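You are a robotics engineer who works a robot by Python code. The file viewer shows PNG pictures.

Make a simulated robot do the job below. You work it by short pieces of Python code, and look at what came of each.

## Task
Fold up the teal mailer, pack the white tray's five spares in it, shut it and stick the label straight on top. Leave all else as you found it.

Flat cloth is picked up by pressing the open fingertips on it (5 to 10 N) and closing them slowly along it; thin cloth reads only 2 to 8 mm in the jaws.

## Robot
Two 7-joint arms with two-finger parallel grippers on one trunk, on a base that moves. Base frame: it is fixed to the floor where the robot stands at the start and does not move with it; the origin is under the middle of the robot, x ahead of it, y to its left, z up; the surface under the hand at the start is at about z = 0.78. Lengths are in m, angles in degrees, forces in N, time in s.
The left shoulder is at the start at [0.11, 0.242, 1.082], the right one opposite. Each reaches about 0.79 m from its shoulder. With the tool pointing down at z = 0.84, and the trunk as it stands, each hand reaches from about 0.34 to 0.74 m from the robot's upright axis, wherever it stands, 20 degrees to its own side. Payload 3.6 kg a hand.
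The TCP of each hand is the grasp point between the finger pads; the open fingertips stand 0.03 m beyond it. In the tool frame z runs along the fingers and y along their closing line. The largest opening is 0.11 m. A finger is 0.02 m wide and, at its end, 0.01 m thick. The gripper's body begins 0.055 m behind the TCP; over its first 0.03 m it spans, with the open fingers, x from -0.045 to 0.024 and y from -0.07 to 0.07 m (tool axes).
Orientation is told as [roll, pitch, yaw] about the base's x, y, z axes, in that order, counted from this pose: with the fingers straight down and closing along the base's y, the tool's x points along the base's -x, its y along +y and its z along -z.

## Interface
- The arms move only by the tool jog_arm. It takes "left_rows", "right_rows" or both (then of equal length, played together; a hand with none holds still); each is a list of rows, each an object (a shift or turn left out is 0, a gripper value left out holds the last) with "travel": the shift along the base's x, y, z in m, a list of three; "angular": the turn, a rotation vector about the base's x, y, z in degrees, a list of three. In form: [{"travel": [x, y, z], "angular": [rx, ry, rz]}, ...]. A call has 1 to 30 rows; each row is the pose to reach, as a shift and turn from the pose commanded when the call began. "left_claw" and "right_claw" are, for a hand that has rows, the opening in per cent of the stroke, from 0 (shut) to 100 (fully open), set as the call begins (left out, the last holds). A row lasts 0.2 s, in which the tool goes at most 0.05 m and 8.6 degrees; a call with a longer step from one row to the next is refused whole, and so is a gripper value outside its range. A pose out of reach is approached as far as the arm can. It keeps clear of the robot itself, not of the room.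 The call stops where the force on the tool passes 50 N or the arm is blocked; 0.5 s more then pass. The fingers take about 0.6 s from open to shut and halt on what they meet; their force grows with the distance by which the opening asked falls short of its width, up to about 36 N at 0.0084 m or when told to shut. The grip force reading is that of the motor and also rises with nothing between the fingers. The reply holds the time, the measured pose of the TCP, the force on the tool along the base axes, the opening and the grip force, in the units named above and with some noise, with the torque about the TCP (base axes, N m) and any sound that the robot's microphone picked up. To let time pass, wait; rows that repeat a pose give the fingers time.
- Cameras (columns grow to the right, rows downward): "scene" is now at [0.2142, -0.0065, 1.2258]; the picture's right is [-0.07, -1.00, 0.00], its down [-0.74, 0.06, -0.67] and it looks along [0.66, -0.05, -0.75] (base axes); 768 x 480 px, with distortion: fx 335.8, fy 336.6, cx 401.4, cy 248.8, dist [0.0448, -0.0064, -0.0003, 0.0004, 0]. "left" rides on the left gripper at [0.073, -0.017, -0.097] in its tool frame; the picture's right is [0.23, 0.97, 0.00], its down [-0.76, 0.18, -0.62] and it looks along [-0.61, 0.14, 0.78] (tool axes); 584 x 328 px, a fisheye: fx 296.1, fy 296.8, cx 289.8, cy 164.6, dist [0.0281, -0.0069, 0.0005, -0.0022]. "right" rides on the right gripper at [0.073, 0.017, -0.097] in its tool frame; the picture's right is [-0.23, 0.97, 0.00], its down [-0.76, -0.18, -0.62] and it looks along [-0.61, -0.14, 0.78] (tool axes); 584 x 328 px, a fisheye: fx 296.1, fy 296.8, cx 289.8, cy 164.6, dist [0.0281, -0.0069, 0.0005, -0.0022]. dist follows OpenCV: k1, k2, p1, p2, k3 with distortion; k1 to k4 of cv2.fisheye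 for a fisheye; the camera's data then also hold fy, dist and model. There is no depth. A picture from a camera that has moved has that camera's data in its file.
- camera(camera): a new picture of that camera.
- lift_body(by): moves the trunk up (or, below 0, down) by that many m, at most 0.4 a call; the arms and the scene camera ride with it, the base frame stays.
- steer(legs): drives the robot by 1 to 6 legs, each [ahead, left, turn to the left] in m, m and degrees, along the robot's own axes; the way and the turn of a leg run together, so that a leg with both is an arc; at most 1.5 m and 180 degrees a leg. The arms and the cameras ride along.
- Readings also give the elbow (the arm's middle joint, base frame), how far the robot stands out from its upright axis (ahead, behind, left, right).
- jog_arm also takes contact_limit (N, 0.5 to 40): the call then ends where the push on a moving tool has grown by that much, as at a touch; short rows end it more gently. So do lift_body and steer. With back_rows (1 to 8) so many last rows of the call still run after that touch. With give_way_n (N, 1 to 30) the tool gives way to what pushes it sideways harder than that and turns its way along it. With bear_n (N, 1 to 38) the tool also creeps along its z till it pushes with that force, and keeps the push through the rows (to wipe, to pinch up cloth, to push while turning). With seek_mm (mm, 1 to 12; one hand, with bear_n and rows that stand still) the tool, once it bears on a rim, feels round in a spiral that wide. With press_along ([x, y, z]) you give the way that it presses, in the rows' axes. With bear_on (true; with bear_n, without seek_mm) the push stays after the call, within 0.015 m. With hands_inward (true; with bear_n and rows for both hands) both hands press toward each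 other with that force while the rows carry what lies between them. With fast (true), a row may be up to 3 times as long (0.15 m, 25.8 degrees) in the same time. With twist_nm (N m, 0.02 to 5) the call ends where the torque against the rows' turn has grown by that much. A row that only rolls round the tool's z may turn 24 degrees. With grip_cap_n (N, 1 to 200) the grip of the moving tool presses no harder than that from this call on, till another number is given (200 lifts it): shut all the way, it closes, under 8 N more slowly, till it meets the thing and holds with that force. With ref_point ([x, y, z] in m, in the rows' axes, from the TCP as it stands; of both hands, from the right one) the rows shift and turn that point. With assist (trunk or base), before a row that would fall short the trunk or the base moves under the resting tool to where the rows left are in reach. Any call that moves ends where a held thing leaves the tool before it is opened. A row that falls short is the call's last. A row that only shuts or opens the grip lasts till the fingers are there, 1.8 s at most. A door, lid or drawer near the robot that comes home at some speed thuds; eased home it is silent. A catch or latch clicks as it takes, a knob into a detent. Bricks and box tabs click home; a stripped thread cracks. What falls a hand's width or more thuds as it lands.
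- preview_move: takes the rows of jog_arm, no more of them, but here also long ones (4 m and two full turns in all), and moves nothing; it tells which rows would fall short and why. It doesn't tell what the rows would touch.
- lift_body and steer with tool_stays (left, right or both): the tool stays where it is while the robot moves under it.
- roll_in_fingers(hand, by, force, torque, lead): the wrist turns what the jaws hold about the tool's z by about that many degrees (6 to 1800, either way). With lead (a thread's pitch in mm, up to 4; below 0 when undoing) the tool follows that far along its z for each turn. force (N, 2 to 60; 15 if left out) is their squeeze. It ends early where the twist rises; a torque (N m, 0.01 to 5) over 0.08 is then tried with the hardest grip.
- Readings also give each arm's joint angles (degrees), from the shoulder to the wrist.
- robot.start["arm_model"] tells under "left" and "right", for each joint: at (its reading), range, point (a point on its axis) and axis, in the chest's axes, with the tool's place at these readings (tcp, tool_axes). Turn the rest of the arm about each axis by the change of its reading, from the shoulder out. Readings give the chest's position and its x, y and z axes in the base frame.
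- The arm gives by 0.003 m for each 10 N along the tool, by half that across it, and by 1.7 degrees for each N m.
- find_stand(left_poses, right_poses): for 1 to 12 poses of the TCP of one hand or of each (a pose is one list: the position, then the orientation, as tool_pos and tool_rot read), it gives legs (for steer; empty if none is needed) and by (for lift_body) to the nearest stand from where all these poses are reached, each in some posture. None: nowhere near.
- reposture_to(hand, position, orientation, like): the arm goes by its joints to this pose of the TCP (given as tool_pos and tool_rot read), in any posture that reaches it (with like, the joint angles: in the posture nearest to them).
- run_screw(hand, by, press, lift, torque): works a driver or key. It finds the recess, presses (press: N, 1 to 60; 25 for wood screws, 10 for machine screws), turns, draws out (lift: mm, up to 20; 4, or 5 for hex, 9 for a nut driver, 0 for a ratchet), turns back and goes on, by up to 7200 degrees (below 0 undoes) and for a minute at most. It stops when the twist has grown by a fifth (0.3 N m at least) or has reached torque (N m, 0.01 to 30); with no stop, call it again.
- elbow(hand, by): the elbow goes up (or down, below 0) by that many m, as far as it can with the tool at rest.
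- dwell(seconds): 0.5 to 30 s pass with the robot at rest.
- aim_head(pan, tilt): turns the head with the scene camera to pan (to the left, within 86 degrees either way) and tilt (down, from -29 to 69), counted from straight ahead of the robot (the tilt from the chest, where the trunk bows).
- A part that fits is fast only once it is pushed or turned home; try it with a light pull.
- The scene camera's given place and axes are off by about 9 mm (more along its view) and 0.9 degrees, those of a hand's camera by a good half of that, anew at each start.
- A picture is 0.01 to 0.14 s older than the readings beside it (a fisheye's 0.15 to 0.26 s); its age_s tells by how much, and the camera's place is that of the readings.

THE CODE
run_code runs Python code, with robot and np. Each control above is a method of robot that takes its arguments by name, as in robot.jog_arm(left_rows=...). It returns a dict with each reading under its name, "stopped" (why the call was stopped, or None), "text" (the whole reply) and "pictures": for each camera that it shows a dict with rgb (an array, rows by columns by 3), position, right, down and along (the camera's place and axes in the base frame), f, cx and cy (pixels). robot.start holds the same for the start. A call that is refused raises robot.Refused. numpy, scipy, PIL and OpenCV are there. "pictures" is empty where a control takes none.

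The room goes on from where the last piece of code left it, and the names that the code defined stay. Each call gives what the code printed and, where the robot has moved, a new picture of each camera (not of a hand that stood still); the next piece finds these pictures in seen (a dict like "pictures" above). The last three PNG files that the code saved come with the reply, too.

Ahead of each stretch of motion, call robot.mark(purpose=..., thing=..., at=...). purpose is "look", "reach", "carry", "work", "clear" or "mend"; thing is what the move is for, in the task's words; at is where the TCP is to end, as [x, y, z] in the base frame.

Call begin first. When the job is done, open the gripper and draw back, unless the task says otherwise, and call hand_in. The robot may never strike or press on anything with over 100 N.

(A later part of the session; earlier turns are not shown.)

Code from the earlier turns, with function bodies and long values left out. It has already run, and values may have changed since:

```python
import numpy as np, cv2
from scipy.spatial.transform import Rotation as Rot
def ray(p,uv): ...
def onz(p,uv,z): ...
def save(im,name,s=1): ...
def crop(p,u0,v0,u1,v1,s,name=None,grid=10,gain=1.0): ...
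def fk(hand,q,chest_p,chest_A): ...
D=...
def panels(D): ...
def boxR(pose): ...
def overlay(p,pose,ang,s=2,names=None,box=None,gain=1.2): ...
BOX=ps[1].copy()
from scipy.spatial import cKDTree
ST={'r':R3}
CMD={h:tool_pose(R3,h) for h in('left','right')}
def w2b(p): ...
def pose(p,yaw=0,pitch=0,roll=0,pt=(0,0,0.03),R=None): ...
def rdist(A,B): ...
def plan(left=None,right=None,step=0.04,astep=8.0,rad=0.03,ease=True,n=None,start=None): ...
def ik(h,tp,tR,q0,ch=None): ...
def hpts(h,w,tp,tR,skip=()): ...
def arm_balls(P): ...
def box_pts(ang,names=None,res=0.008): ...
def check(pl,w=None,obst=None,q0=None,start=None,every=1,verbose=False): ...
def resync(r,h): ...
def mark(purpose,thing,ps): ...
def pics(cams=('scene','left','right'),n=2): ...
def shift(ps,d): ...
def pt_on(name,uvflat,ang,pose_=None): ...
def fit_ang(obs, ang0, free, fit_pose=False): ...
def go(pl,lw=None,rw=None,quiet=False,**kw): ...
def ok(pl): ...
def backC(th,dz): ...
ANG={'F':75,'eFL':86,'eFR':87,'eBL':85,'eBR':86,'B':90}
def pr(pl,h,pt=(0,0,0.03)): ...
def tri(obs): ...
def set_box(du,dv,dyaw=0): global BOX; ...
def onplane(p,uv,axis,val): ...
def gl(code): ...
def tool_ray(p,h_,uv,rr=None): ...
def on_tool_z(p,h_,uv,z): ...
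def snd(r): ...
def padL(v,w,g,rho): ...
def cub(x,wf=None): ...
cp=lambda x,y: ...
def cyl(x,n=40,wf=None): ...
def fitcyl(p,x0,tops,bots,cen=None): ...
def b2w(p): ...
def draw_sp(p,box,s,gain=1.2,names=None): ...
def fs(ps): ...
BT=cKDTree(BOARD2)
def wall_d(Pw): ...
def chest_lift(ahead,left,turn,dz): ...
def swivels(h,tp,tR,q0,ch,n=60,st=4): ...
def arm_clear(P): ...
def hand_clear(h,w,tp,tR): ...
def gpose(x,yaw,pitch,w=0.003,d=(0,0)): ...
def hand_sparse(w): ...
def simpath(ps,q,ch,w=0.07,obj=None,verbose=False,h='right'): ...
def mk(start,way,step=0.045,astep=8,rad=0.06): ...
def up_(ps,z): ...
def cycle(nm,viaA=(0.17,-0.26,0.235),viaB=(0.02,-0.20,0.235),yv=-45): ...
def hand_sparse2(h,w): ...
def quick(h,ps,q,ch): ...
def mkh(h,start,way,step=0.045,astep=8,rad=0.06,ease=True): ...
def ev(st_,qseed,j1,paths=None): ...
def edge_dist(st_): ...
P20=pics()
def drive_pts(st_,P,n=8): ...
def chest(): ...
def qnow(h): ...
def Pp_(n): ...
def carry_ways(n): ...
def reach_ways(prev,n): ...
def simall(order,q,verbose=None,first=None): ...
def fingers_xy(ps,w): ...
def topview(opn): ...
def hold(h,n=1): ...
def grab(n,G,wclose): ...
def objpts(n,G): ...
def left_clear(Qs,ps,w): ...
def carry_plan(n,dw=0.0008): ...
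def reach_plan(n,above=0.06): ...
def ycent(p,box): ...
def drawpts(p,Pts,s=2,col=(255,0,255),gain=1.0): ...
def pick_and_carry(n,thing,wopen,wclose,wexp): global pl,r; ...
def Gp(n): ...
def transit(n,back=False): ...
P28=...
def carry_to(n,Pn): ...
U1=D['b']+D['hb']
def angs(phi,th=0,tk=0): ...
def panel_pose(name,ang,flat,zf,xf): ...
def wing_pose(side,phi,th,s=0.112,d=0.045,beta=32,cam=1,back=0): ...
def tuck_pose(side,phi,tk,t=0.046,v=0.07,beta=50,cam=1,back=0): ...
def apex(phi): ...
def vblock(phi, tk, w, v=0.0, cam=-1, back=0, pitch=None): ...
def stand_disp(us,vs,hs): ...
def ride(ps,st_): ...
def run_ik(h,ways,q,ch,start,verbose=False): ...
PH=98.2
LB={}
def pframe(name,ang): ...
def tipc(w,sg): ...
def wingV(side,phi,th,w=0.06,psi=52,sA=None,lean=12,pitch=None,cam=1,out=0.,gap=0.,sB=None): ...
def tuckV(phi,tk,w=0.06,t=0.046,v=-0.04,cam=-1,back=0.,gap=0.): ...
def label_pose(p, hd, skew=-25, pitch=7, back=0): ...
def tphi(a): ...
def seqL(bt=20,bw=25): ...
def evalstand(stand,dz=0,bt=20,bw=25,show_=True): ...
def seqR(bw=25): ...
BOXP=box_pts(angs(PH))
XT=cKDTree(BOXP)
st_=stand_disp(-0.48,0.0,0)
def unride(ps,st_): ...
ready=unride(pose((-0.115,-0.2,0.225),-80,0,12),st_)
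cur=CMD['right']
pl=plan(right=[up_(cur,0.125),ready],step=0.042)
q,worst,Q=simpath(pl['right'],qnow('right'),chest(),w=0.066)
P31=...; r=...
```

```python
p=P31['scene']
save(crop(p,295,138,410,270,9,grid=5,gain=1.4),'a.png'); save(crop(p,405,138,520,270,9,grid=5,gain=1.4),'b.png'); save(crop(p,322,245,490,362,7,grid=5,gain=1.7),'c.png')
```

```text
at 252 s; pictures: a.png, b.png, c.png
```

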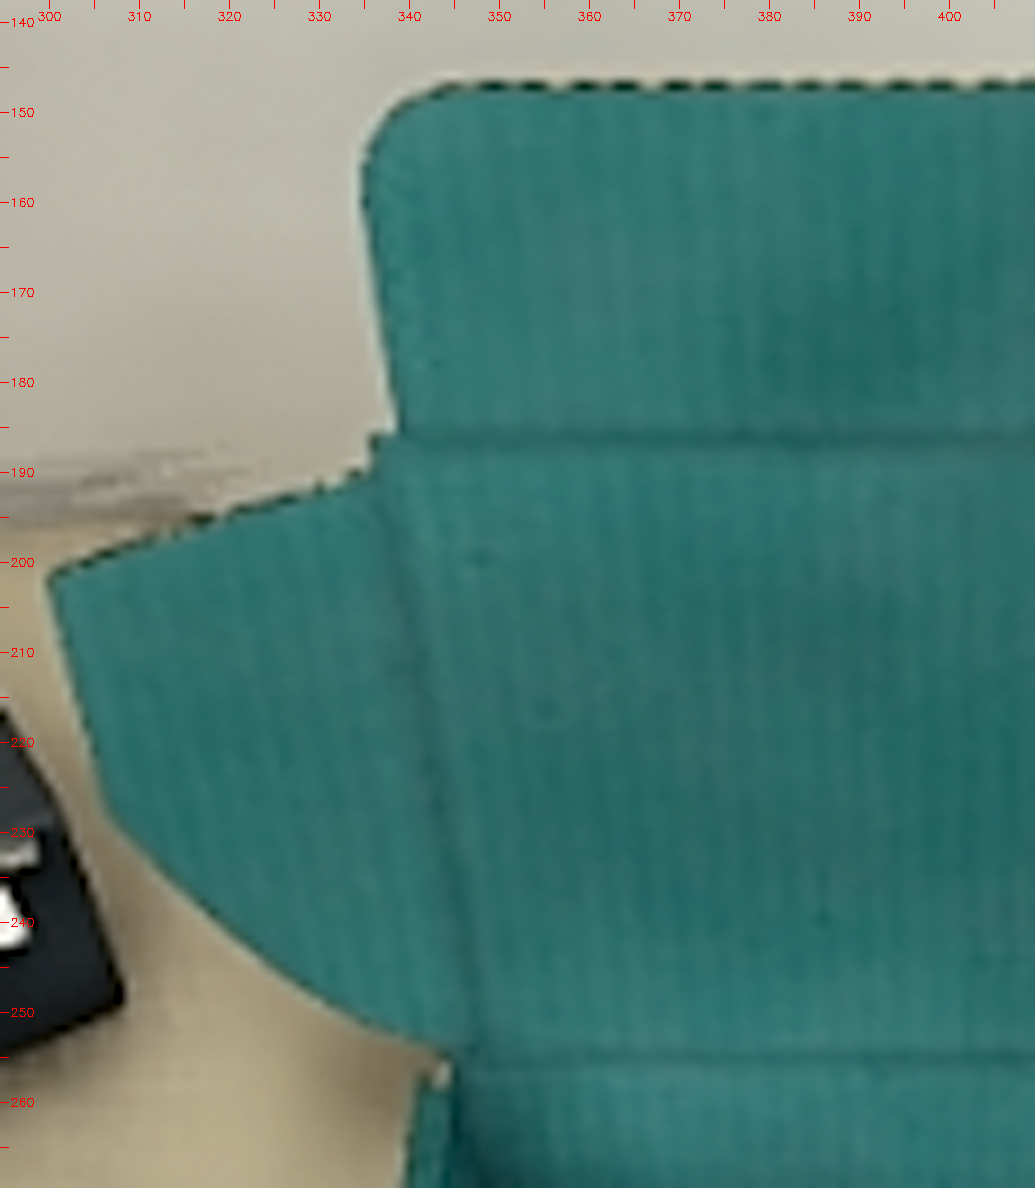

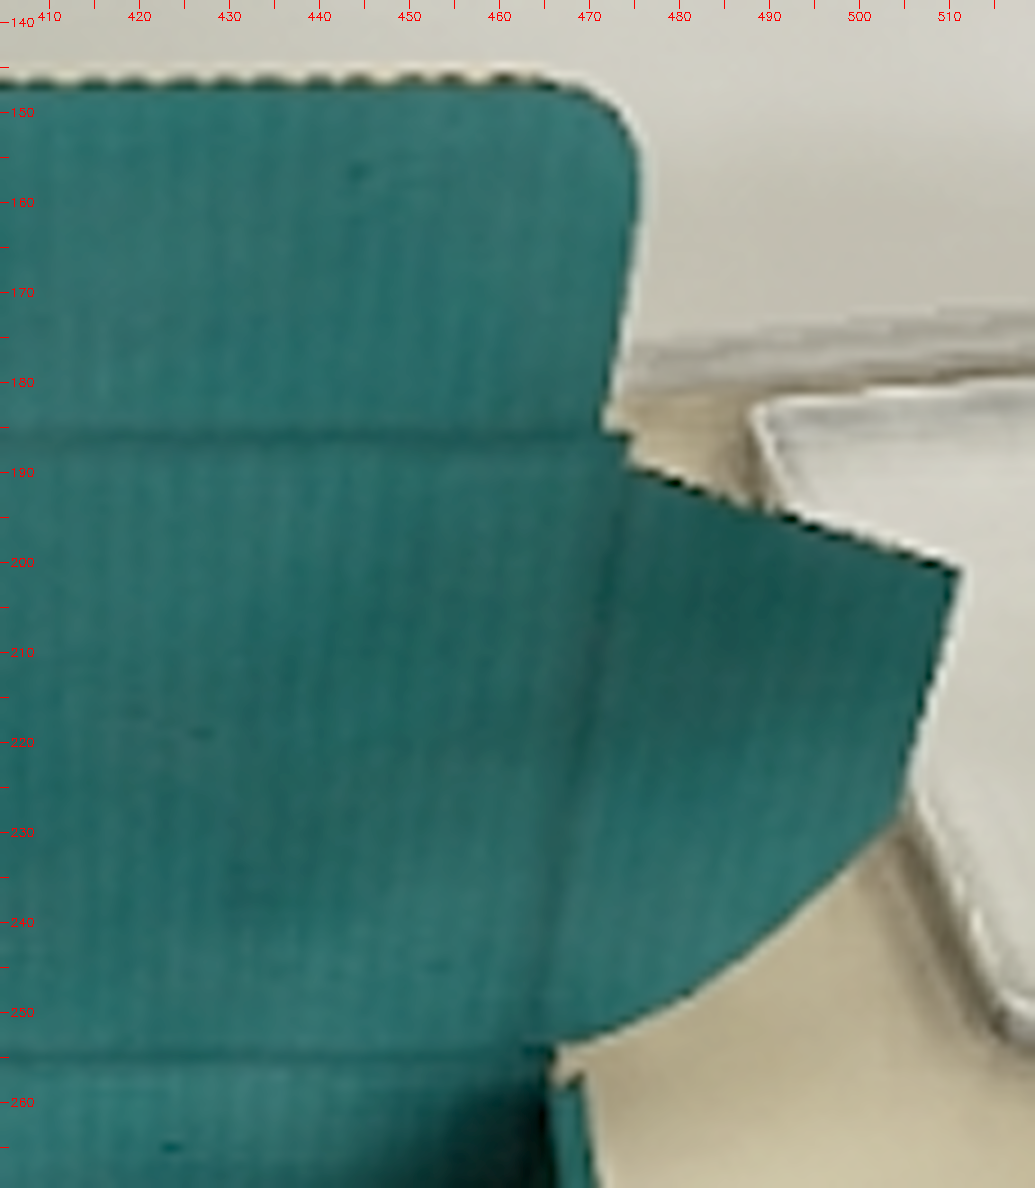

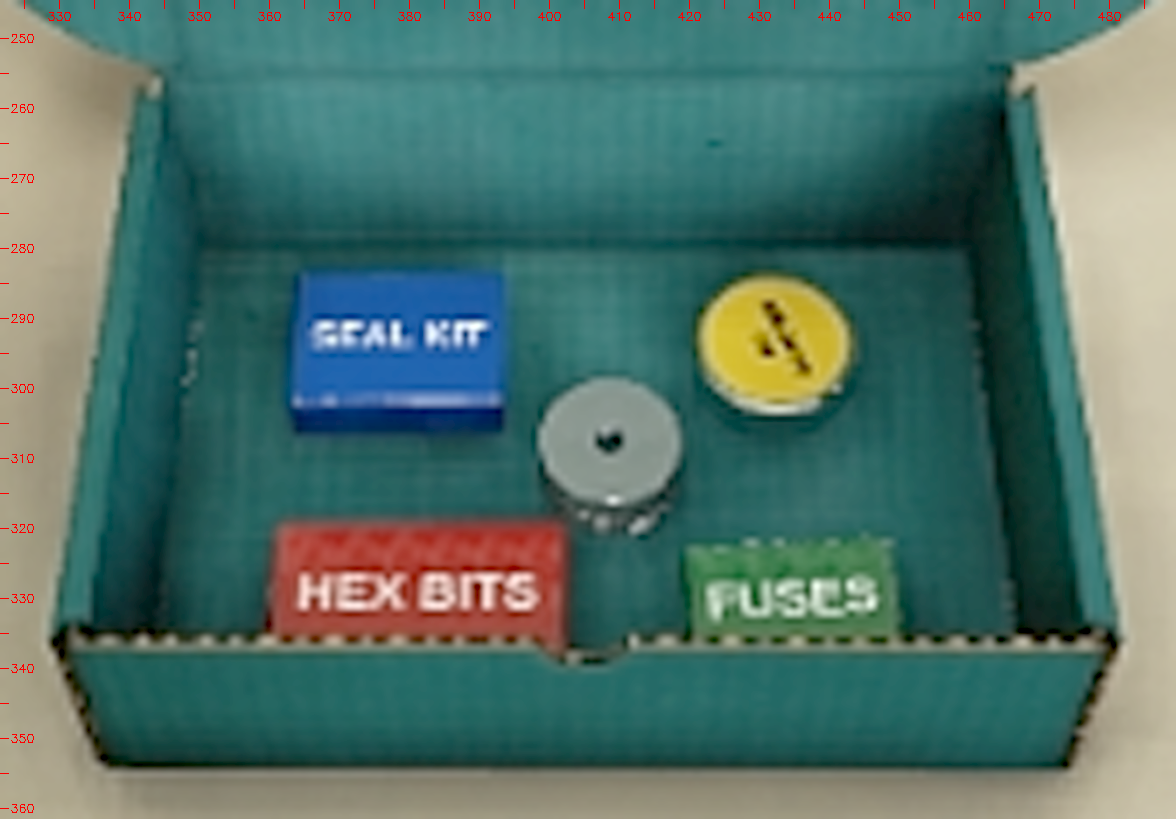

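```python
p=P31['scene']; pS=P28['scene']
def bz(uv,w_,pp=None): return w2b(onz(pp or p,uv,BOX[2]+w_)).ravel().round(4)
print('bottom front',bz((335.8,354.3),-0.002),bz((474.8,354.3),-0.002))
print('top outer front',bz((329,335.5),0.076),bz((481.3,335.8),0.076))
print('top inner front',bz((334.6,334),0.076),bz((476,334),0.076))
print('front wall top',bz((370,336.3),0.0755),bz((450,336.3),0.0755))
print('top inner back',bz((344.6,260),0.076),bz((465.6,260),0.076),'outer',bz((340.8,260),0.076),bz((469.8,260),0.076))
print('floor back',bz((350,279.7),0),bz((460,279.3),0))
TR={'cL':[(p,(335.6,186)),(pS,(401.0,165.8)),(P20['scene'],(308.6,99.8))],'cR':[(p,(475,185.8)),(pS,(520.7,226.3)),(P20['scene'],(494,102.5))],
'tL':[(p,(299.7,201.7)),(pS,(372.6,166.0)),(P20['scene'],(262.8,123.5))],'tR':[(p,(511.5,201)),(pS,(557,264.0)),(P20['scene'],(542,127.3))],
'spotT':[(p,(444.3,156.7)),(pS,(497.8,180.6)),(P20['scene'],(454,52.5))],'spotL':[(p,(348,199.7)),(pS,(407,182.2)),(P20['scene'],(325.8,121.6))],
'hR':[(p,(463,254.3)),(pS,(492,291.5)),(P20['scene'],(474,207.3))],'hL':[(p,(348,254.8)),(P20['scene'],(328.5,204))]}
for k,o in TR.items():
    X,e=tri(o); print(k,w2b(X).round(4),e)
```

```text
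bottom front [-0.083   0.1304 -0.002 ] [-0.0826 -0.1257 -0.002 ]
top outer front [-0.0828  0.1297  0.076 ] [-0.0832 -0.124   0.076 ]
top inner front [-0.0802  0.1207  0.076 ] [-0.08   -0.1157  0.076 ]
front wall top [-0.0842  0.0612  0.0755] [-0.0841 -0.0722  0.0755]
top inner back [0.076  0.1216 0.076 ] [ 0.0756 -0.1171  0.076 ] outer [0.076  0.1291 0.076 ] [ 0.0756 -0.1253  0.076 ]
floor back [0.0812 0.1209 0.    ] [ 0.0819 -0.1164  0.    ]
cL [0.1072 0.1175 0.2359] [array([0.2, 0.3]), array([-0. , -0.5]), array([0. , 0.3])]
cR [ 0.1064 -0.1132  0.2366] [array([-0.3, -0.1]), array([-0. ,  0.2]), array([ 0.2, -0.2])]
tL [0.1017 0.1836 0.2062] [array([0. , 0.2]), array([ 0.1, -0. ]), array([-0.1, -0.1])]
tR [ 0.104  -0.1805  0.2052] [array([-0.1, -0.3]), array([-0.1,  0.1]), array([0.2, 0.2])]
spotT [ 0.113  -0.0585  0.2892] [array([-0.1, -0.2]), array([-0.1, -0.1]), array([0.3, 0.3])]
spotL [0.103  0.1001 0.2101] [array([ 0.1, -0.1]), array([-0.,  0.]), array([-0.1,  0. ])]
hR [ 0.0875 -0.1123  0.0801] [array([-0.3, -0.3]), array([-0.1,  0.7]), array([-0. , -0.4])]
hL [0.0819 0.1147 0.0847] [array([-0.2,  0.1]), array([ 0.2, -0.1])]
at 252 s; pictures: none, as the robot has not moved
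```

```python
set_box(-0.0003,0.0022); D['al']=0.1133; D['ww']=0.069; ANG['B']=88; PH=97.6; D['dl']=0.1606; U2=U1+D['dl']
Rl,tl=pframe('lid',angs(PH))
def onpanel(pp,uv,name,ang,z=0):
    R_,t_=pframe(name,ang); d=np.array(ray(pp,uv)).reshape(3); o=np.array(pp['position']); k=(R_[:,2]@(t_-o)+z)/(R_[:,2]@d); return R_.T@(o+k*d-t_)
for uv in[(405,147.3),(405,186.2),(405,255),(343,230),(467,230),(299.7,201.7),(511.5,201)]: print(uv,(onpanel(p,uv,'lid',angs(PH))-[U1,0,0]).round(4))
print(w2b(pt_on('lid',(U1,0),angs(PH))),w2b(pt_on('lid',(U2,0),angs(PH))))
BOXP=box_pts(angs(PH)); XT=cKDTree(BOXP)
for bt,v_ in((0,0.08),(10,0.075),(15,0.07),(20,0.07),(25,0.07)):
    q=qnow('left'); cur=CMD['left']; out=[]
    for k,w in {'toT':[tuck_pose(1,PH,0,beta=bt,v=0.16,t=0.062),tuck_pose(1,PH,0,beta=bt,v=v_)],'T':[tuck_pose(1,tphi(a),a,beta=bt,v=v_) for a in np.linspace(10,115,8)],'back':[tuck_pose(1,PH,70,back=0.035,beta=bt,v=v_+0.03),wing_pose(1,PH,0,back=0.05,beta=30)]}.items():
        q,m,ps=run_ik('left',w,q,chest(),cur); cur=w[-1]; print(bt,v_,k,len(ps),'ik',m['ik'][0],'lim',m['lim'],'q6',m['q5'][0],'dq',m['dq'][0],'tor',m['tor'][0],'low',m['low'][0],np.round(q).astype(int).tolist())
```

```text
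(405, 147.3) [2.298e-01 1.000e-04 0.000e+00]
(405, 186.2) [1.615e-01 1.000e-04 0.000e+00]
(405, 255) [ 0.0033 -0.      0.    ]
(343, 230) [ 0.0677  0.115  -0.    ]
(467, 230) [ 0.067  -0.1146  0.    ]
(299.7, 201.7) [0.1308 0.1815 0.    ]
(511.5, 201) [ 0.1308 -0.1823  0.    ]
[ 8.50794949e-02 -1.23714025e-17  7.66531782e-02] [ 1.06319871e-01 -6.72569590e-18  2.35842394e-01]
0 0.08 toT 13 ik -0.0 lim (25, 8, 4) q6 106 dq -11 tor 0.221 low 0.38 [97, 2, -79, 38, 134, -131, -6]
0 0.08 T 15 ik -0.0 lim (22, 9, 3) q6 108 dq -21 tor 0.139 low 0.113 [68, 22, -113, 100, -7, -122, 66]
0 0.08 back 15 ik -0.0 lim (14, 4, 3) q6 77 dq -15 tor 0.129 low 0.152 [88, 33, -81, 58, 144, -101, -33]
10 0.075 toT 13 ik -0.0 lim (25, 0, 3) q6 105 dq -11 tor 0.24 low 0.38 [95, 8, -76, 45, 135, -123, -9]
10 0.075 T 15 ik -0.0 lim (20, 8, 3) q6 93 dq -19 tor 0.152 low 0.114 [59, 30, -102, 103, -31, -96, 50]
10 0.075 back 15 ik -0.0 lim (12, 4, 3) q6 73 dq -15 tor 0.146 low 0.152 [88, 33, -81, 58, 144, -102, -33]
15 0.07 toT 13 ik -0.0 lim (25, 0, 3) q6 104 dq -11 tor 0.248 low 0.38 [94, 10, -75, 47, 135, -119, -11]
15 0.07 T 15 ik -0.0 lim (19, 9, 3) q6 80 dq -18 tor 0.161 low 0.115 [54, 33, -94, 103, -42, -82, 44]
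15 0.07 back 15 ik -0.0 lim (12, 4, 3) q6 71 dq -15 tor 0.157 low 0.152 [88, 33, -80, 58, 143, -102, -33]
20 0.07 toT 13 ik -0.0 lim (24, 10, 4) q6 103 dq -11 tor 0.256 low 0.38 [92, 13, -73, 50, 136, -115, -13]
20 0.07 T 15 ik -0.0 lim (19, 9, 3) q6 65 dq -17 tor 0.173 low 0.117 [46, 36, -83, 104, -53, -66, 38]
20 0.07 back 15 ik -0.0 lim (13, 4, 3) q6 64 dq -16 tor 0.172 low 0.152 [87, 33, -79, 58, 143, -103, -32]
25 0.07 toT 13 ik -0.0 lim (23, 10, 4) q6 101 dq -11 tor 0.263 low 0.379 [91, 16, -72, 52, 136, -111, -16]
25 0.07 T 15 ik -0.0 lim (20, 8, 3) q6 48 dq -19 tor 0.187 low 0.119 [36, 36, -69, 104, -67, -48, 34]
25 0.07 back 15 ik -0.0 lim (14, 4, 3) q6 46 dq -19 tor 0.189 low 0.153 [87, 33, -77, 58, 142, -104, -32]
at 252 s; pictures: none, as the robot has not moved
```

```python
D['hb']=0.079; D['dl']=0.159; D['tk']=0.0685; D['al']=0.1143; D['ww']=0.0677; U1=D['b']+D['hb']; U2=U1+D['dl']
BOXP=box_pts(angs(PH)); XT=cKDTree(BOXP)
def clear_rows(h,ps,angl,w,skip_f=(),verbose=False):
    # clearance of fingers and of the hand body to the box, row by row
    mf=(1,0); mb=(1,0)
    for i,((tp,tR),a) in enumerate(zip(ps,angl)):
        allp=box_pts(a,res=0.006); T=cKDTree(allp); Tf=cKDTree(box_pts(a,[n for n in panels(D) if n not in skip_f],res=0.006)) if skip_f else T
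        f=Tf.query(hpts(h,w,tp,tR,('body','wrist','cam')))[0].min(); b=T.query(hpts(h,w,tp,tR,('tip','finger')))[0].min()
        mf=min(mf,(round(float(f),4),i)); mb=min(mb,(round(float(b),4),i))
        if verbose: print(i,round(f,4),round(b,4))
    return {'fing':mf,'body':mb}
BT_,VT,TT=15,0.07,0.045
Gt=tuck_pose(1,PH,0,beta=BT_,v=VT,t=TT)
pl=plan(left=[tuck_pose(1,PH,0,beta=BT_,v=0.185,t=0.066),tuck_pose(1,PH,0,beta=BT_,v=0.13,t=0.06),Gt],step=0.04)
print(len(pl['left']),clear_rows('left',pl['left'],[angs(PH)]*30,0.04),ok(pl)); pr(pl,'left')
ths=[4,10,17.5,25.5,33.5,41.5,49.5,57.5,65.5,73.5,81.5,89.5,97.5,105,111,115]
fold=[tuck_pose(1,tphi(a),a,beta=BT_,v=VT,t=TT) for a in ths]
print(clear_rows('left',fold,[angs(tphi(a),0,a) for a in ths],0.003,('T',)),max(rdist(a[1],b[1]) for a,b in zip([Gt]+fold,fold)))
```

```text
15 {'fing': (0.0187, 12), 'body': (0.057, 14)} True
[-65.7 227.2 250.7] [-6.  -0.4 -1.7]
[-48.1 223.1 255.4] [-13.6  -2.2  -1.9]
[-30.7 218.9 260.1] [-21.3  -3.9  -1.8]
[-13.4 214.8 264.8] [-29.   -5.7  -1.5]
[  3.7 210.7 269.6] [-36.7  -7.3  -1. ]
[ 20.8 206.6 274.3] [-44.5  -8.9  -0.2]
[ 37.7 202.6 279.1] [-52.4 -10.4   0.7]
[ 54.6 198.7 283.9] [-60.2 -11.7   1.9]
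[ 71.3 194.8 288.7] [-68.2 -12.9   3.2]
[ 88.  191.1 293.6] [-76.2 -13.9   4.8]
[104.6 184.  298. ] [-84.3 -14.6   6.4]
[115.8 154.7 298.5] [-90.  -15.    7.6]
[115.  115.9 292.1] [-90.  -15.    7.6]
[114.   85.3 284.8] [-90.  -15.    7.6]
[113.5  70.  281. ] [-90.  -15.    7.6]
{'fing': (0.0342, 15), 'body': (0.0557, 15)} 9.000000000000002
at 252 s; pictures: scene
```

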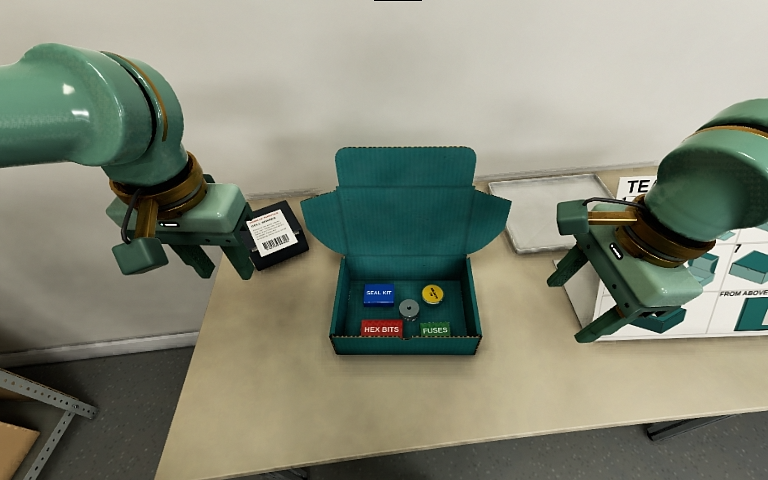

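```python
mark('reach','tuck flap of the teal mailer',Gt)
r=go(pl); snd(r)
P32=pics(('scene','left'))
save(overlay(P32['left'],BOX,angs(PH),2,names=['T','lid','wL'],gain=1.5),'a.png')
```

```text
left tip [110.9  71.  281.3] yaw,roll,pitch [-90.1 -14.9   7.8] F [-0.2 -0.5 -0.4] M [-0.01 -0.01  0.01] w 0.0403 0.0 q [94, 11, -75, 48, 135, -119, -10]
right tip [-115.4 -202.9  223.6] yaw,roll,pitch [-80.5  11.9  -0.2] F [-0.6 -0.2  0. ] M [0.02 0.03 0.01] w 0.0659 0.2 q [88, 62, -84, 130, -119, 97, -62]
None | time_s: 255.5 ; left joints allow a turn about the tool's z of: [180.0, -200.0] ; stops so far: 1, the hardest at 57 N
SOUND: []
at 255 s; pictures: scene, left, a.png
```

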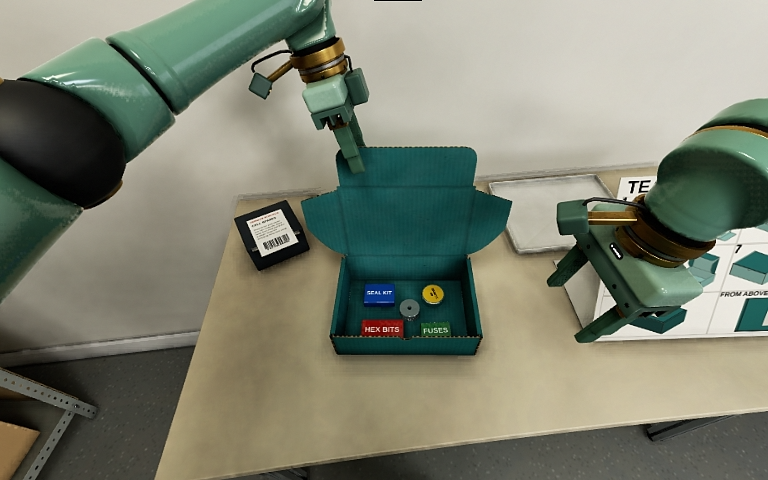

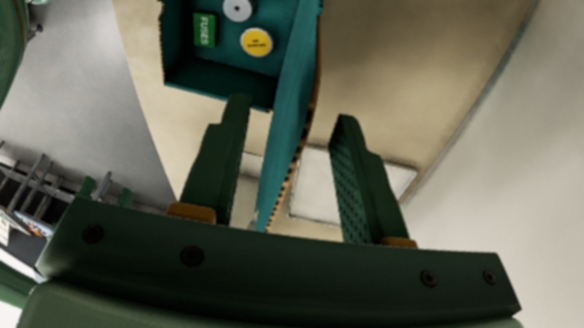

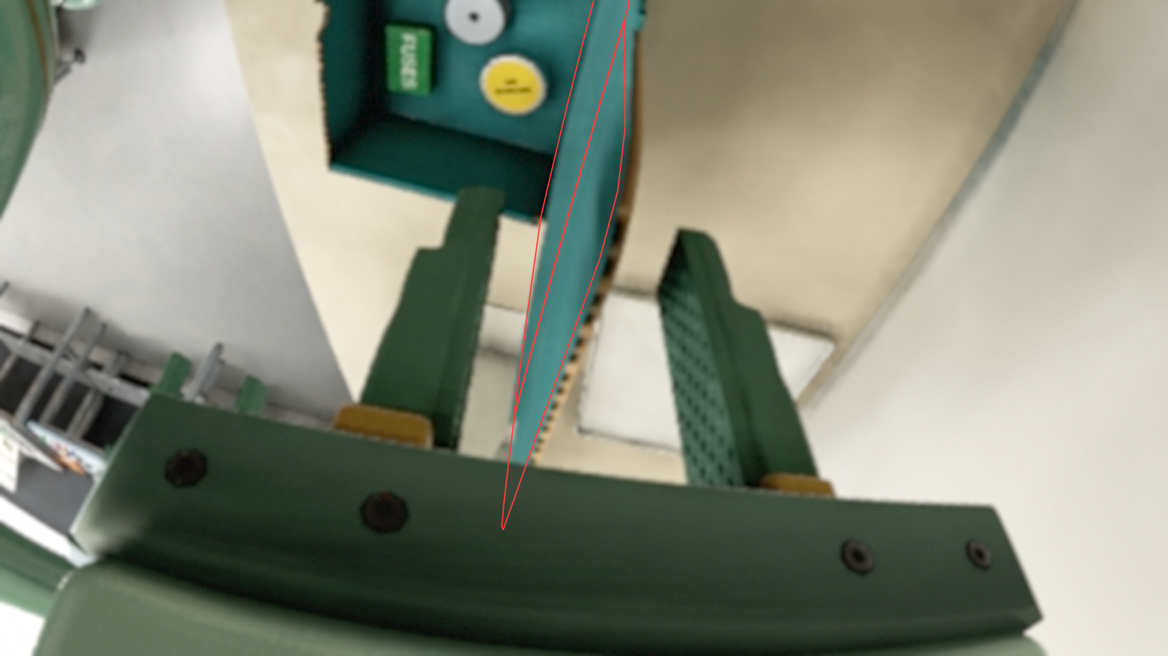

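```python
r=go(hold('left'),lw=0.0,quiet=True); print(r['left_grip_width'],r['left_grasp_force'],r['left_force'])
ths=[3.5,9.5,16,23.5,31.8,40.1,48.4,56.7,65,73.3,81.6,89.9,98.2,106,112,115]
fold=[tuck_pose(1,tphi(a),a,beta=BT_,v=VT,t=TT) for a in ths]
print(max(rdist(a[1],b[1]) for a,b in zip([Gt]+fold,fold)))
pl={'left':fold}
if r['left_grip_width']<0.005 and np.linalg.norm(r['left_force'])<6 and ok(pl):
    mark('work','tuck flap of the teal mailer',fold[-1])
    r=go(pl); snd(r)
    P33=pics(('scene','left'))
    save(overlay(P33['scene'],BOX,angs(tphi(115),0,115),4,box=(270,120,540,380),gain=1.5),'a.png')
```

```text
0.0018 36.6 [-0.3, 2.6, 0.9]
8.07894736842106
left tip [ 68.8  68.  223.9] yaw,roll,pitch [ -90.   -15.4 -105.2] F [ 0.9 -1.1  1.3] M [-0.    0.03 -0.03] w 0.0019 36.3 q [54, 33, -94, 104, -42, -82, 43]
right tip [-115.6 -203.3  223.6] yaw,roll,pitch [-80.5  11.9  -0.2] F [-0.3  0.7 -0.3] M [ 0.03 -0.01 -0.03] w 0.0659 0.1 q [88, 62, -84, 130, -118, 97, -62]
None | time_s: 259.8 ; left joints allow a turn about the tool's z of: [260.0, -150.0] ; stops so far: 1, the hardest at 57 N
SOUND: []
at 260 s; pictures: scene, left, a.png
```

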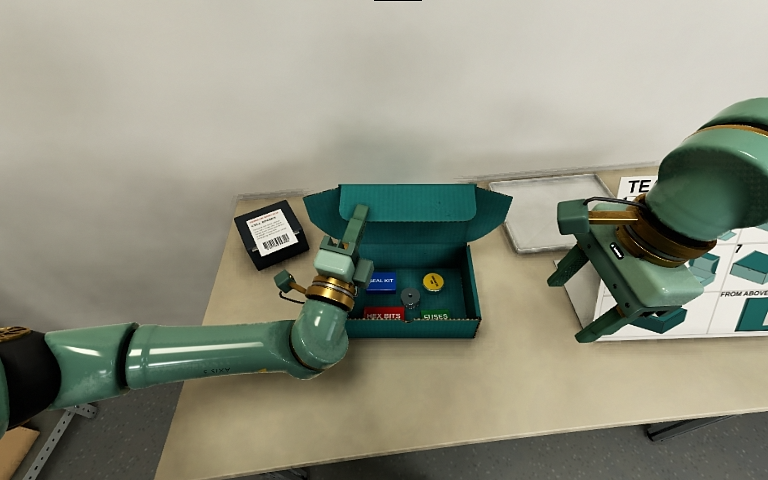

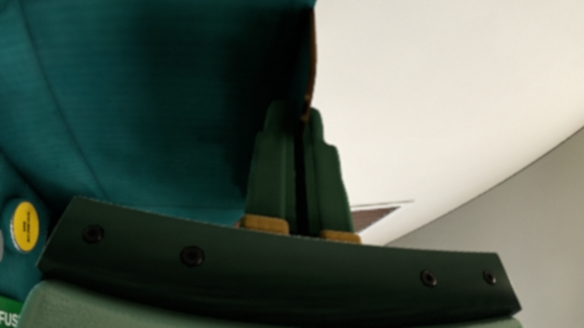

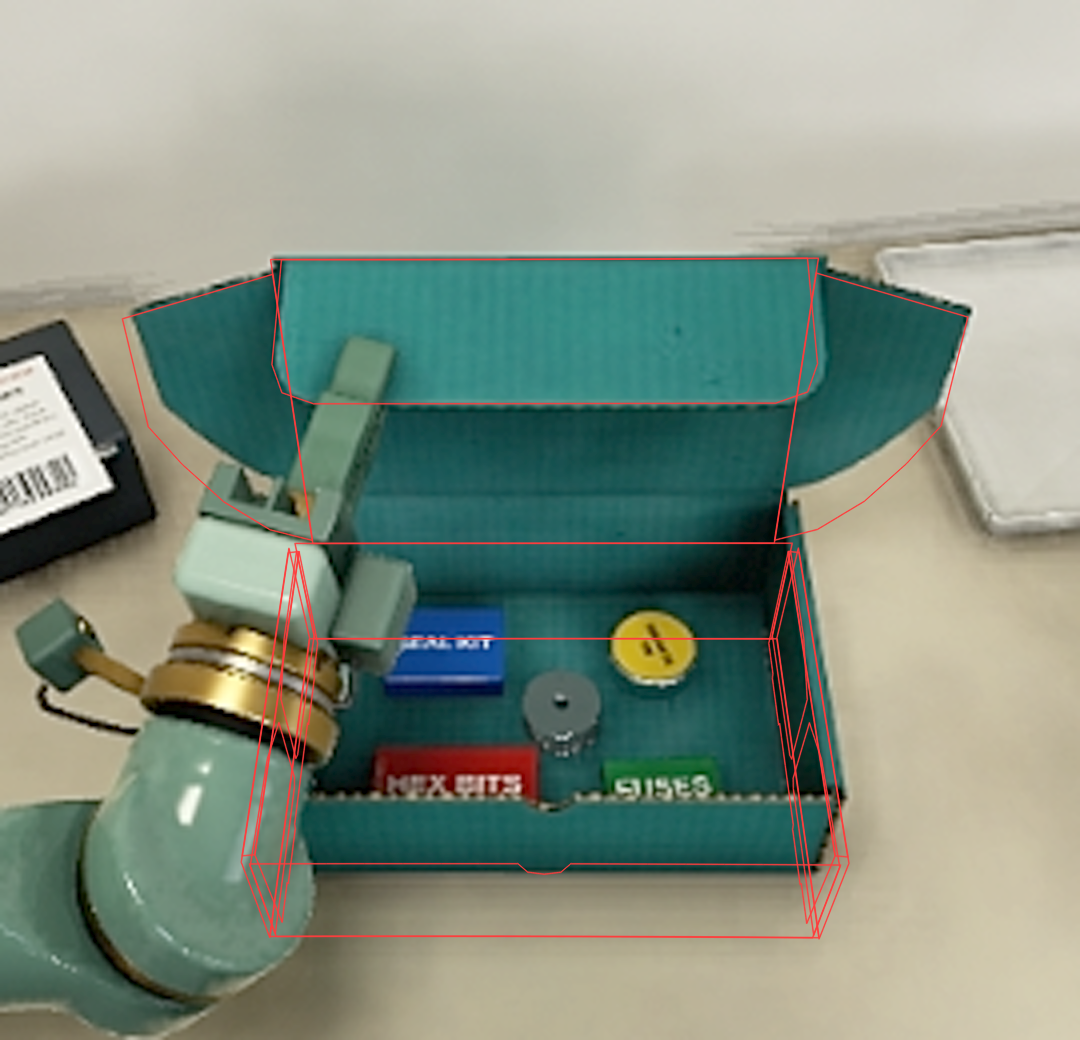

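```python
def meanF(h,n=20):
    F=[];M=[]
    for i in range(n):
        t=robot.camera(camera=h)
        if h+'_force' not in t: return None
        F.append(t[h+'_force']); M.append(t[h+'_moment'])
    R=boxR(BOX); return (R.T@np.mean(F,0)).round(2),(R.T@np.mean(M,0)).round(3),np.std(F,0).round(2),t['time_s']
print(meanF('left'))
p=P33['scene']
save(crop(p,395,175,520,345,7,grid=5,gain=1.6),'a.png'); save(crop(p,295,175,420,345,7,grid=5,gain=1.6),'b.png')
```

```text
None
at 260 s; pictures: a.png, b.png
```

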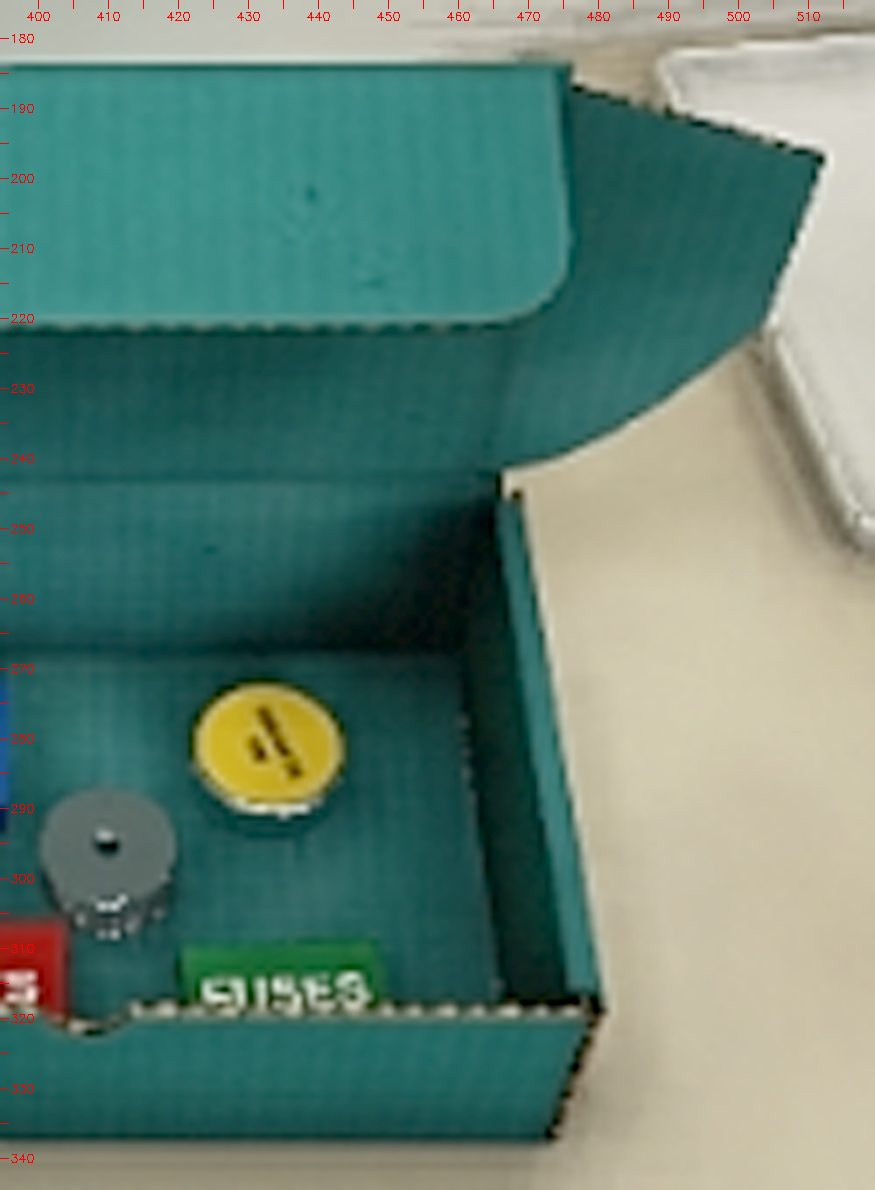

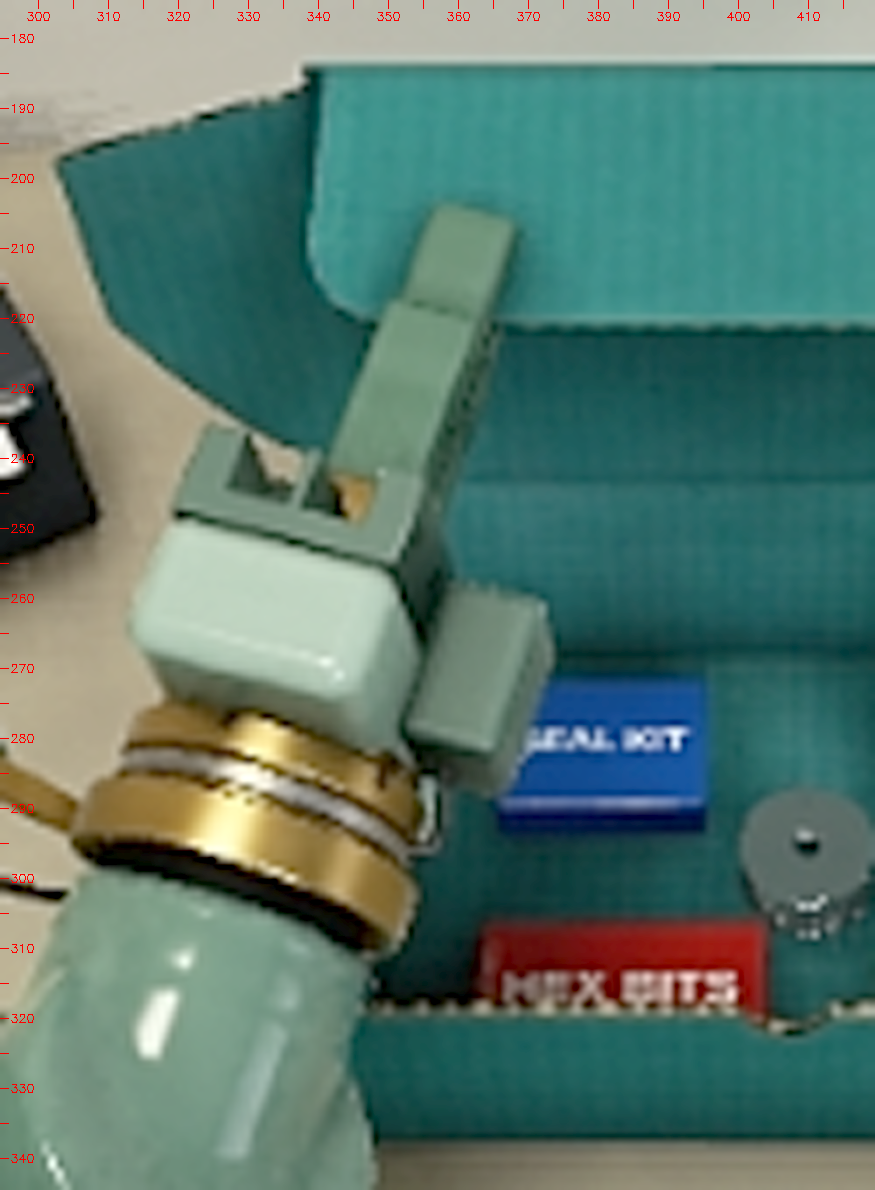

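```python
p=P33['scene']
print('bottom front',bz((350,337.4),-0.002),bz((474.0,337.4),-0.002))
print('top outer front',bz((481,318.8),0.076),'notch',bz((407.5,319.3),0.0755))
print('front wall top',bz((370,319.2),0.0755),bz((450,319.2),0.0755))
print('floor back',bz((400,268),0),bz((460,267.5),0))
print('pulley',bz((409.8,295.3),0.016),'before',bz((408.5,307.3),0.016,P31['scene']))
B0=BOX.copy()
obs=[(p,'wR',(U1+0.1285,-0.182),(512.5,197)),(p,'wL',(U1+0.1285,0.182),(302.5,197.3)),(p,'lid',(U2,-0.1155,-0.001),(476,184)),(p,'lid',(U2,0.1155,-0.001),(338,184.3)),
     (p,'base',(-0.0828,-0.128,-0.002),(474,337.4)),(p,'F',(-D['b']-0.0755,-0.126,-0.001),(480.6,319)),(p,'base',(0.0815,-0.1187,0),(460,267.5)),(p,'T',(U2+0.0685,0,-0.001),(407.5,321-100+0.2))]
x_=fit_ang(obs,angs(89,0,104),['lid','T','B'],fit_pose=True)
print('phi',180-x_[0]-x_[2],'shift',boxR(BOX).T@[x_[3],x_[4],0],x_[5])
```

```text
bottom front [-0.05    0.1057 -0.002 ] [-0.0494 -0.1304 -0.002 ]
top outer front [-0.0517 -0.1298  0.076 ] notch [-0.0529 -0.0034  0.0755]
front wall top [-0.0527  0.0614  0.0755] [-0.0525 -0.0767  0.0755]
floor back [0.1122 0.0115 0.    ] [ 0.1136 -0.1213  0.    ]
pulley [ 0.032  -0.0091  0.016 ] before [ 0.0047 -0.0067  0.016 ]
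{'lid': np.float64(13.8), 'T': np.float64(101.2), 'B': np.float64(81.9)} [0.0319 0.0057 0.0103] [-0.3 -0.2 -0.   0.   0.6 -0.  -0.1  0.1  0.3  0.5 -0.3 -0.4  0.  -0.1
 -0.2 -0. ]
phi 84.23681135720584 shift [ 0.03232051 -0.002728    0.        ] 0.01034666726725872
at 260 s; pictures: none, as the robot has not moved
```

```python
obs2=obs+[(p,'B',(U1,-0.1143,0),(464,242.6)),(p,'B',(U1,0,0),(407.5,243))]
x_=fit_ang(obs2,angs(89,0,104),['lid','T'],fit_pose=True)
print('phi',180-x_[0]-88,'shift',boxR(BOX).T@[x_[2],x_[3],0],x_[4])
c,_=ycent(p,(418,268,448,295)); c0,_=ycent(P31['scene'],(418,280,448,306)); print('tin',bz(c,0.013),bz(c0,0.013,P31['scene']))
print('blue corner',bz((395.3,271.8),0.014),bz((393.3,283.3),0.014,P31['scene']),'red',bz((403.8,306),0.012),bz((402.3,319),0.012,P31['scene']))
print(p['position'],P31['scene']['position'],p['along'],P31['scene']['along'])
print(bz((308.5,248.5),-0.002),bz((308.3,248.7),-0.002,P31['scene']))
```

```text
{'lid': np.float64(5.1), 'T': np.float64(104.7)} [ 0.0322  0.0055 -0.0608] [ 0.4  0.2 -0.1  0.2  1.1 -0.3 -0.  -0.3  0.4  0.5 -0.2 -0.5  0.2 -0.1
 -0.  -0.  -1.2  0.2 -0.7 -0.2]
phi 86.92698890280616 shift [ 0.03256273 -0.00302039  0.        ] -0.06081607124512914
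tin [ 0.0685 -0.0577  0.013 ] [ 0.0386 -0.0554  0.013 ]
blue corner [0.0918 0.0213 0.014 ] [0.0626 0.0245 0.014 ] red [0.0098 0.003  0.012 ] [-0.0186  0.0055  0.012 ]
[ 0.19078623 -0.1520384   1.3829764 ] [ 0.19078917 -0.15264438  1.38377605] [ 0.61404727  0.17308622 -0.77005657] [ 0.6139303   0.17299677 -0.77016992]
[ 0.1701  0.225  -0.002 ] [ 0.1701  0.2251 -0.002 ]
at 260 s; pictures: none, as the robot has not moved
```

```python
Bold=BOX.copy(); Bold[:3]=b2w((0.0003,-0.0022,0)).ravel()
LBw={k:boxR(Bold)@v+Bold[:3] for k,v in LB.items()}
set_box(0.0320,-0.0038)
PH=96; TK=50
def angs(phi,th=0,tk=None): return {**ANG,'lid':180-ANG['B']-phi,'wL':th,'wR':th,'T':TK if tk is None else tk}
WS,WD,WB=0.116,0.047,28
def wp(side,phi,th,back=0,beta=None): return wing_pose(side,phi,th,s=WS,d=WD,beta=WB if beta is None else beta,cam=side,back=back)
def seqs():
    L={'toW':[tuck_pose(1,90,65,back=0.035,beta=BT_,v=VT+0.03,t=TT),wp(1,PH,0,0.05),wp(1,PH,0)]}; R={'toW':[wp(-1,PH,0,0.05),wp(-1,PH,0)]}
    for sd,Q in((1,L),(-1,R)):
        Q['W']=[wp(sd,PH,a) for a in np.linspace(12,105,7)]
        Q['toV']=[wp(sd,PH,95,0.04),wingV(sd,PH,50,out=0.02,gap=0.01,cam=sd),wingV(sd,PH,98,cam=sd)]
        Q['lid']=[wingV(sd,a,98,cam=sd) for a in np.linspace(90,38,7)]
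    R['toT']=[tuckV(38,50,0.095,back=0.02),tuckV(38,50,0.095)]; R['T']=[tuckV(38,80,0.095),tuckV(36,107,0.095),tuckV(28,107,0.095),tuckV(21,104,0.095),pose((-0.055,-0.04,0.08),90,0)]
    return L,R
for ah in(0,0.025):
    ch=chest_lift(ah,0,0,0)
    for h,sq in zip(('left','right'),seqs()):
        q=qnow(h); cur=CMD[h]; q,_,_=ik(h,*cur,q,ch)
        for k,w in sq.items():
            q,m,ps=run_ik(h,w,q,ch,cur); cur=w[-1]; print(ah,h[0],k,len(ps),'ik',m['ik'][0],'lim',m['lim'],'q6',m['q5'][0],'dq',m['dq'][0],'tor',m['tor'][0],'B',m['B'][0],np.round(q).astype(int).tolist())
```

```text
0 l toW 15 ik -0.0 lim (14, 4, 3) q6 70 dq -17 tor 0.163 B 0.439 [86, 24, -80, 47, 138, -99, -38]
0 l W 14 ik -0.0 lim (30, 0, 4) q6 70 dq -13 tor 0.275 B 0.387 [103, 20, -109, 92, 99, -88, 117]
0 l toV 10 ik -0.0 lim (12, 8, 4) q6 88 dq -11 tor 0.235 B 0.416 [96, 7, -103, 34, 151, -107, 114]
0 l lid 4 ik -0.0 lim (22, 0, 4) q6 67 dq -25 tor 0.268 B 0.432 [97, 29, -112, 91, 112, -67, 131]
0 r toW 8 ik -0.0 lim (23, 0, 3) q6 96 dq -18 tor 0.272 B 0.089 [87, 24, -83, 44, -100, 99, -102]
0 r W 14 ik -0.0 lim (11, 12, 4) q6 81 dq -15 tor 0.281 B 0.087 [89, 23, -89, 92, -152, 106, 51]
0 r toV 10 ik -0.0 lim (16, 0, 4) q6 105 dq -11 tor 0.236 B 0.148 [89, 7, -79, 33, -126, 118, 40]
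0 r lid 4 ik -0.0 lim (25, 3, 4) q6 99 dq -26 tor 0.269 B 0.142 [70, 30, -72, 91, -139, 99, 77]
0 r toT 6 ik -0.0 lim (24, 0, 4) q6 105 dq -6 tor 0.249 B 0.15 [79, 11, -78, 72, -140, 126, 105]
0 r T 5 ik -0.0 lim (10, 2, 4) q6 106 dq -8 tor 0.247 B 0.172 [69, 17, -82, 89, -150, 108, 125]
0.025 l toW 15 ik -0.0 lim (9, 4, 3) q6 74 dq -16 tor 0.142 B 0.439 [83, 30, -77, 60, 135, -98, -32]
0.025 l W 14 ik -0.0 lim (34, 0, 4) q6 74 dq -13 tor 0.254 B 0.387 [100, 23, -104, 98, 98, -96, 123]
0.025 l toV 10 ik -0.0 lim (19, 8, 4) q6 95 dq -8 tor 0.246 B 0.416 [96, 14, -99, 51, 145, -103, 121]
0.025 l lid 4 ik -0.0 lim (28, 0, 4) q6 72 dq -19 tor 0.281 B 0.432 [93, 32, -105, 98, 107, -72, 138]
0.025 r toW 8 ik -0.0 lim (18, 0, 3) q6 95 dq -14 tor 0.252 B 0.089 [86, 30, -82, 58, -101, 96, -94]
0.025 r W 14 ik -0.0 lim (9, 12, 4) q6 81 dq -14 tor 0.256 B 0.087 [88, 25, -89, 99, -155, 109, 53]
0.025 r toV 10 ik -0.0 lim (14, 0, 4) q6 108 dq -8 tor 0.249 B 0.135 [86, 14, -76, 51, -128, 119, 49]
0.025 r lid 4 ik -0.0 lim (22, 3, 4) q6 101 dq -19 tor 0.281 B 0.132 [67, 32, -70, 98, -142, 101, 80]
0.025 r toT 6 ik -0.0 lim (21, 0, 4) q6 107 dq -6 tor 0.252 B 0.14 [76, 14, -75, 80, -143, 129, 109]
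0.025 r T 5 ik -0.0 lim (11, 3, 4) q6 106 dq -10 tor 0.23 B 0.156 [70, 19, -85, 95, -149, 107, 131]
at 260 s; pictures: none, as the robot has not moved
```

```python
pr({'l':[CMD['left'],tuck_pose(1,86.5,102,beta=BT_,v=VT,t=TT)]},'l')
L=[tuck_pose(1,90,85,beta=BT_,v=VT+0.005,t=TT+0.005),tuck_pose(1,93,58,beta=18,v=0.135,t=0.075),tuck_pose(1,PH,20,beta=24,v=0.19,t=0.05),wp(1,PH,0,0.045),wp(1,PH,0)]
R=[shift(wp(-1,PH,0,0.06),(-0.05,0,0)),wp(-1,PH,0,0.045),wp(-1,PH,0)]
pl=plan(left=L,right=R,step=0.035,rad=0.02); n=len(pl['left']); print(n,ok(pl)); pr(pl,'left')
for ph,tk in((96,50),(93,45),(99,55)):
    print(ph,tk,'L',clear_rows('left',pl['left'][6:],[angs(ph,0,tk)]*n,0.04),'R',clear_rows('right',pl['right'],[angs(ph,0,tk)]*n,0.04))
check(pl,w={'left':0.04,'right':0.04})
```

```text
[ 35.9  73.8 225.1] [ -90.   -15.  -105.4]
[ 31.7  70.  226.9] [ -90.   -15.  -105.5]
17 True
[ 36.1  74.  228.6] [ -90.   -15.  -101.6]
[ 36.1  74.6 235.6] [-90.  -15.  -93.9]
[ 35.8  78.2 243.1] [-90.  -15.2 -86.2]
[ 35.5  88.2 251.7] [-89.9 -15.7 -78.5]
[ 35.1 103.3 261.3] [-89.8 -16.4 -70.9]
[ 34.3 118.6 271.1] [-89.8 -17.2 -63.2]
[ 35.9 132.8 278.7] [-89.8 -18.  -55.6]
[ 43.6 144.5 281.6] [-89.7 -19.  -48. ]
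[ 54.6 154.7 281.9] [-89.5 -20.1 -40.5]
[ 65.4 164.9 282.5] [-89.4 -21.3 -32.9]
[ 76.  175.1 283.6] [-89.5 -22.4 -25.2]
[ 85.8 184.2 283.1] [-89.8 -23.5 -17.6]
[ 93.1 187.8 273.7] [-89.8 -24.8  -9.9]
[ 97.9 185.6 255. ] [-89.8 -26.3  -2.4]
[101.4 179.4 230. ] [-90.  -27.8   4.9]
[ 99.9 167.6 206. ] [-90. -28.   6.]
[ 98.6 161.3 194.2] [-90. -28.   6.]
96 50 L {'fing': (0.0187, 10), 'body': (0.0578, 10)} R {'fing': (0.0187, 14), 'body': (0.0631, 16)}
93 45 L {'fing': (0.012, 9), 'body': (0.0597, 10)} R {'fing': (0.0118, 15), 'body': (0.0631, 16)}
99 55 L {'fing': (0.0146, 9), 'body': (0.057, 10)} R {'fing': (0.0144, 15), 'body': (0.0631, 16)}
17 rows {'l_ik': (-0.0, 16), 'l_low': (0.146, 0), 'r_ik': (-0.0, 16), 'board': (0.073, 10), 'r_low': (0.248, 16), 'hands': (0.221, 2)} {'left': [87, 24, -84, 47, 141, -97, -39], 'right': [87, 24, -83, 44, -100, 99, -102]}
at 260 s; pictures: scene
```

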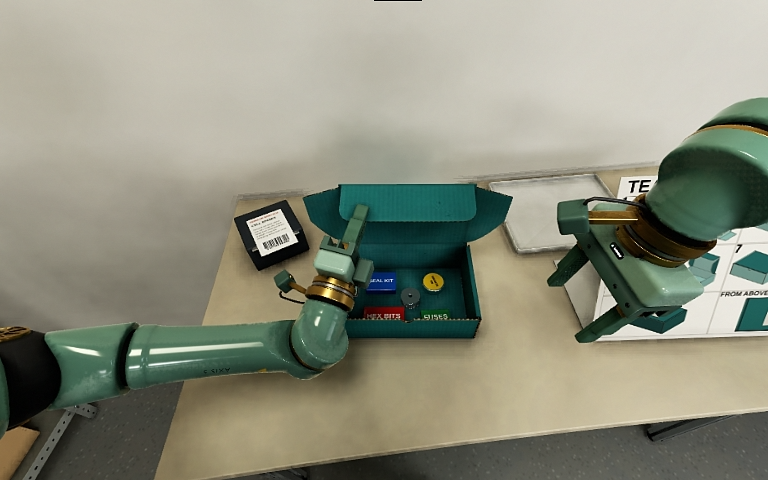

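```python
PH=95
L=L[:3]+[wp(1,PH,0,0.042)]; R=[shift(wp(-1,PH,0,0.06),(-0.05,0,0)),wp(-1,PH,0,0.042)]
pl=plan(left=L,right=R,step=0.035,rad=0.02)
pl={h:[CMD[h]]+v for h,v in pl.items()}
if ok(pl):
    mark('reach','lid wings of the teal mailer',wp(1,PH,0))
    r=go(pl,lw=0.04,rw=0.04); snd(r)
    P34=pics()
    save(overlay(P34['scene'],BOX,angs(PH),4,box=(270,120,540,380),gain=1.5),'a.png')
    save(np.vstack([overlay(P34[h],BOX,angs(PH),2,names=['T','lid','wL','wR'],gain=1.5) for h in('left','right')]),'b.png')
```

```text
left tip [102.4 179.3 231.4] yaw,roll,pitch [-89.7 -28.2   4.7] F [-0.5  0.7  0.4] M [-0.02  0.01 -0.02] w 0.0401 0.2 q [90, 27, -83, 49, 142, -101, -37]
right tip [  98.2 -178.5  231.9] yaw,roll,pitch [-89.8  27.9   5.1] F [-0.2 -0.   0.1] M [-0.01  0.    0.  ] w 0.0399 0.0 q [90, 27, -83, 47, -101, 102, -102]
None | time_s: 264.1 ; left joints allow a turn about the tool's z of: [150.0, -220.0] ; right joints allow a turn about the tool's z of: [280.0, -70.0] ; stops so far: 1, the hardest at 57 N
SOUND: []
at 264 s; pictures: scene, right, left, a.png, b.png
```

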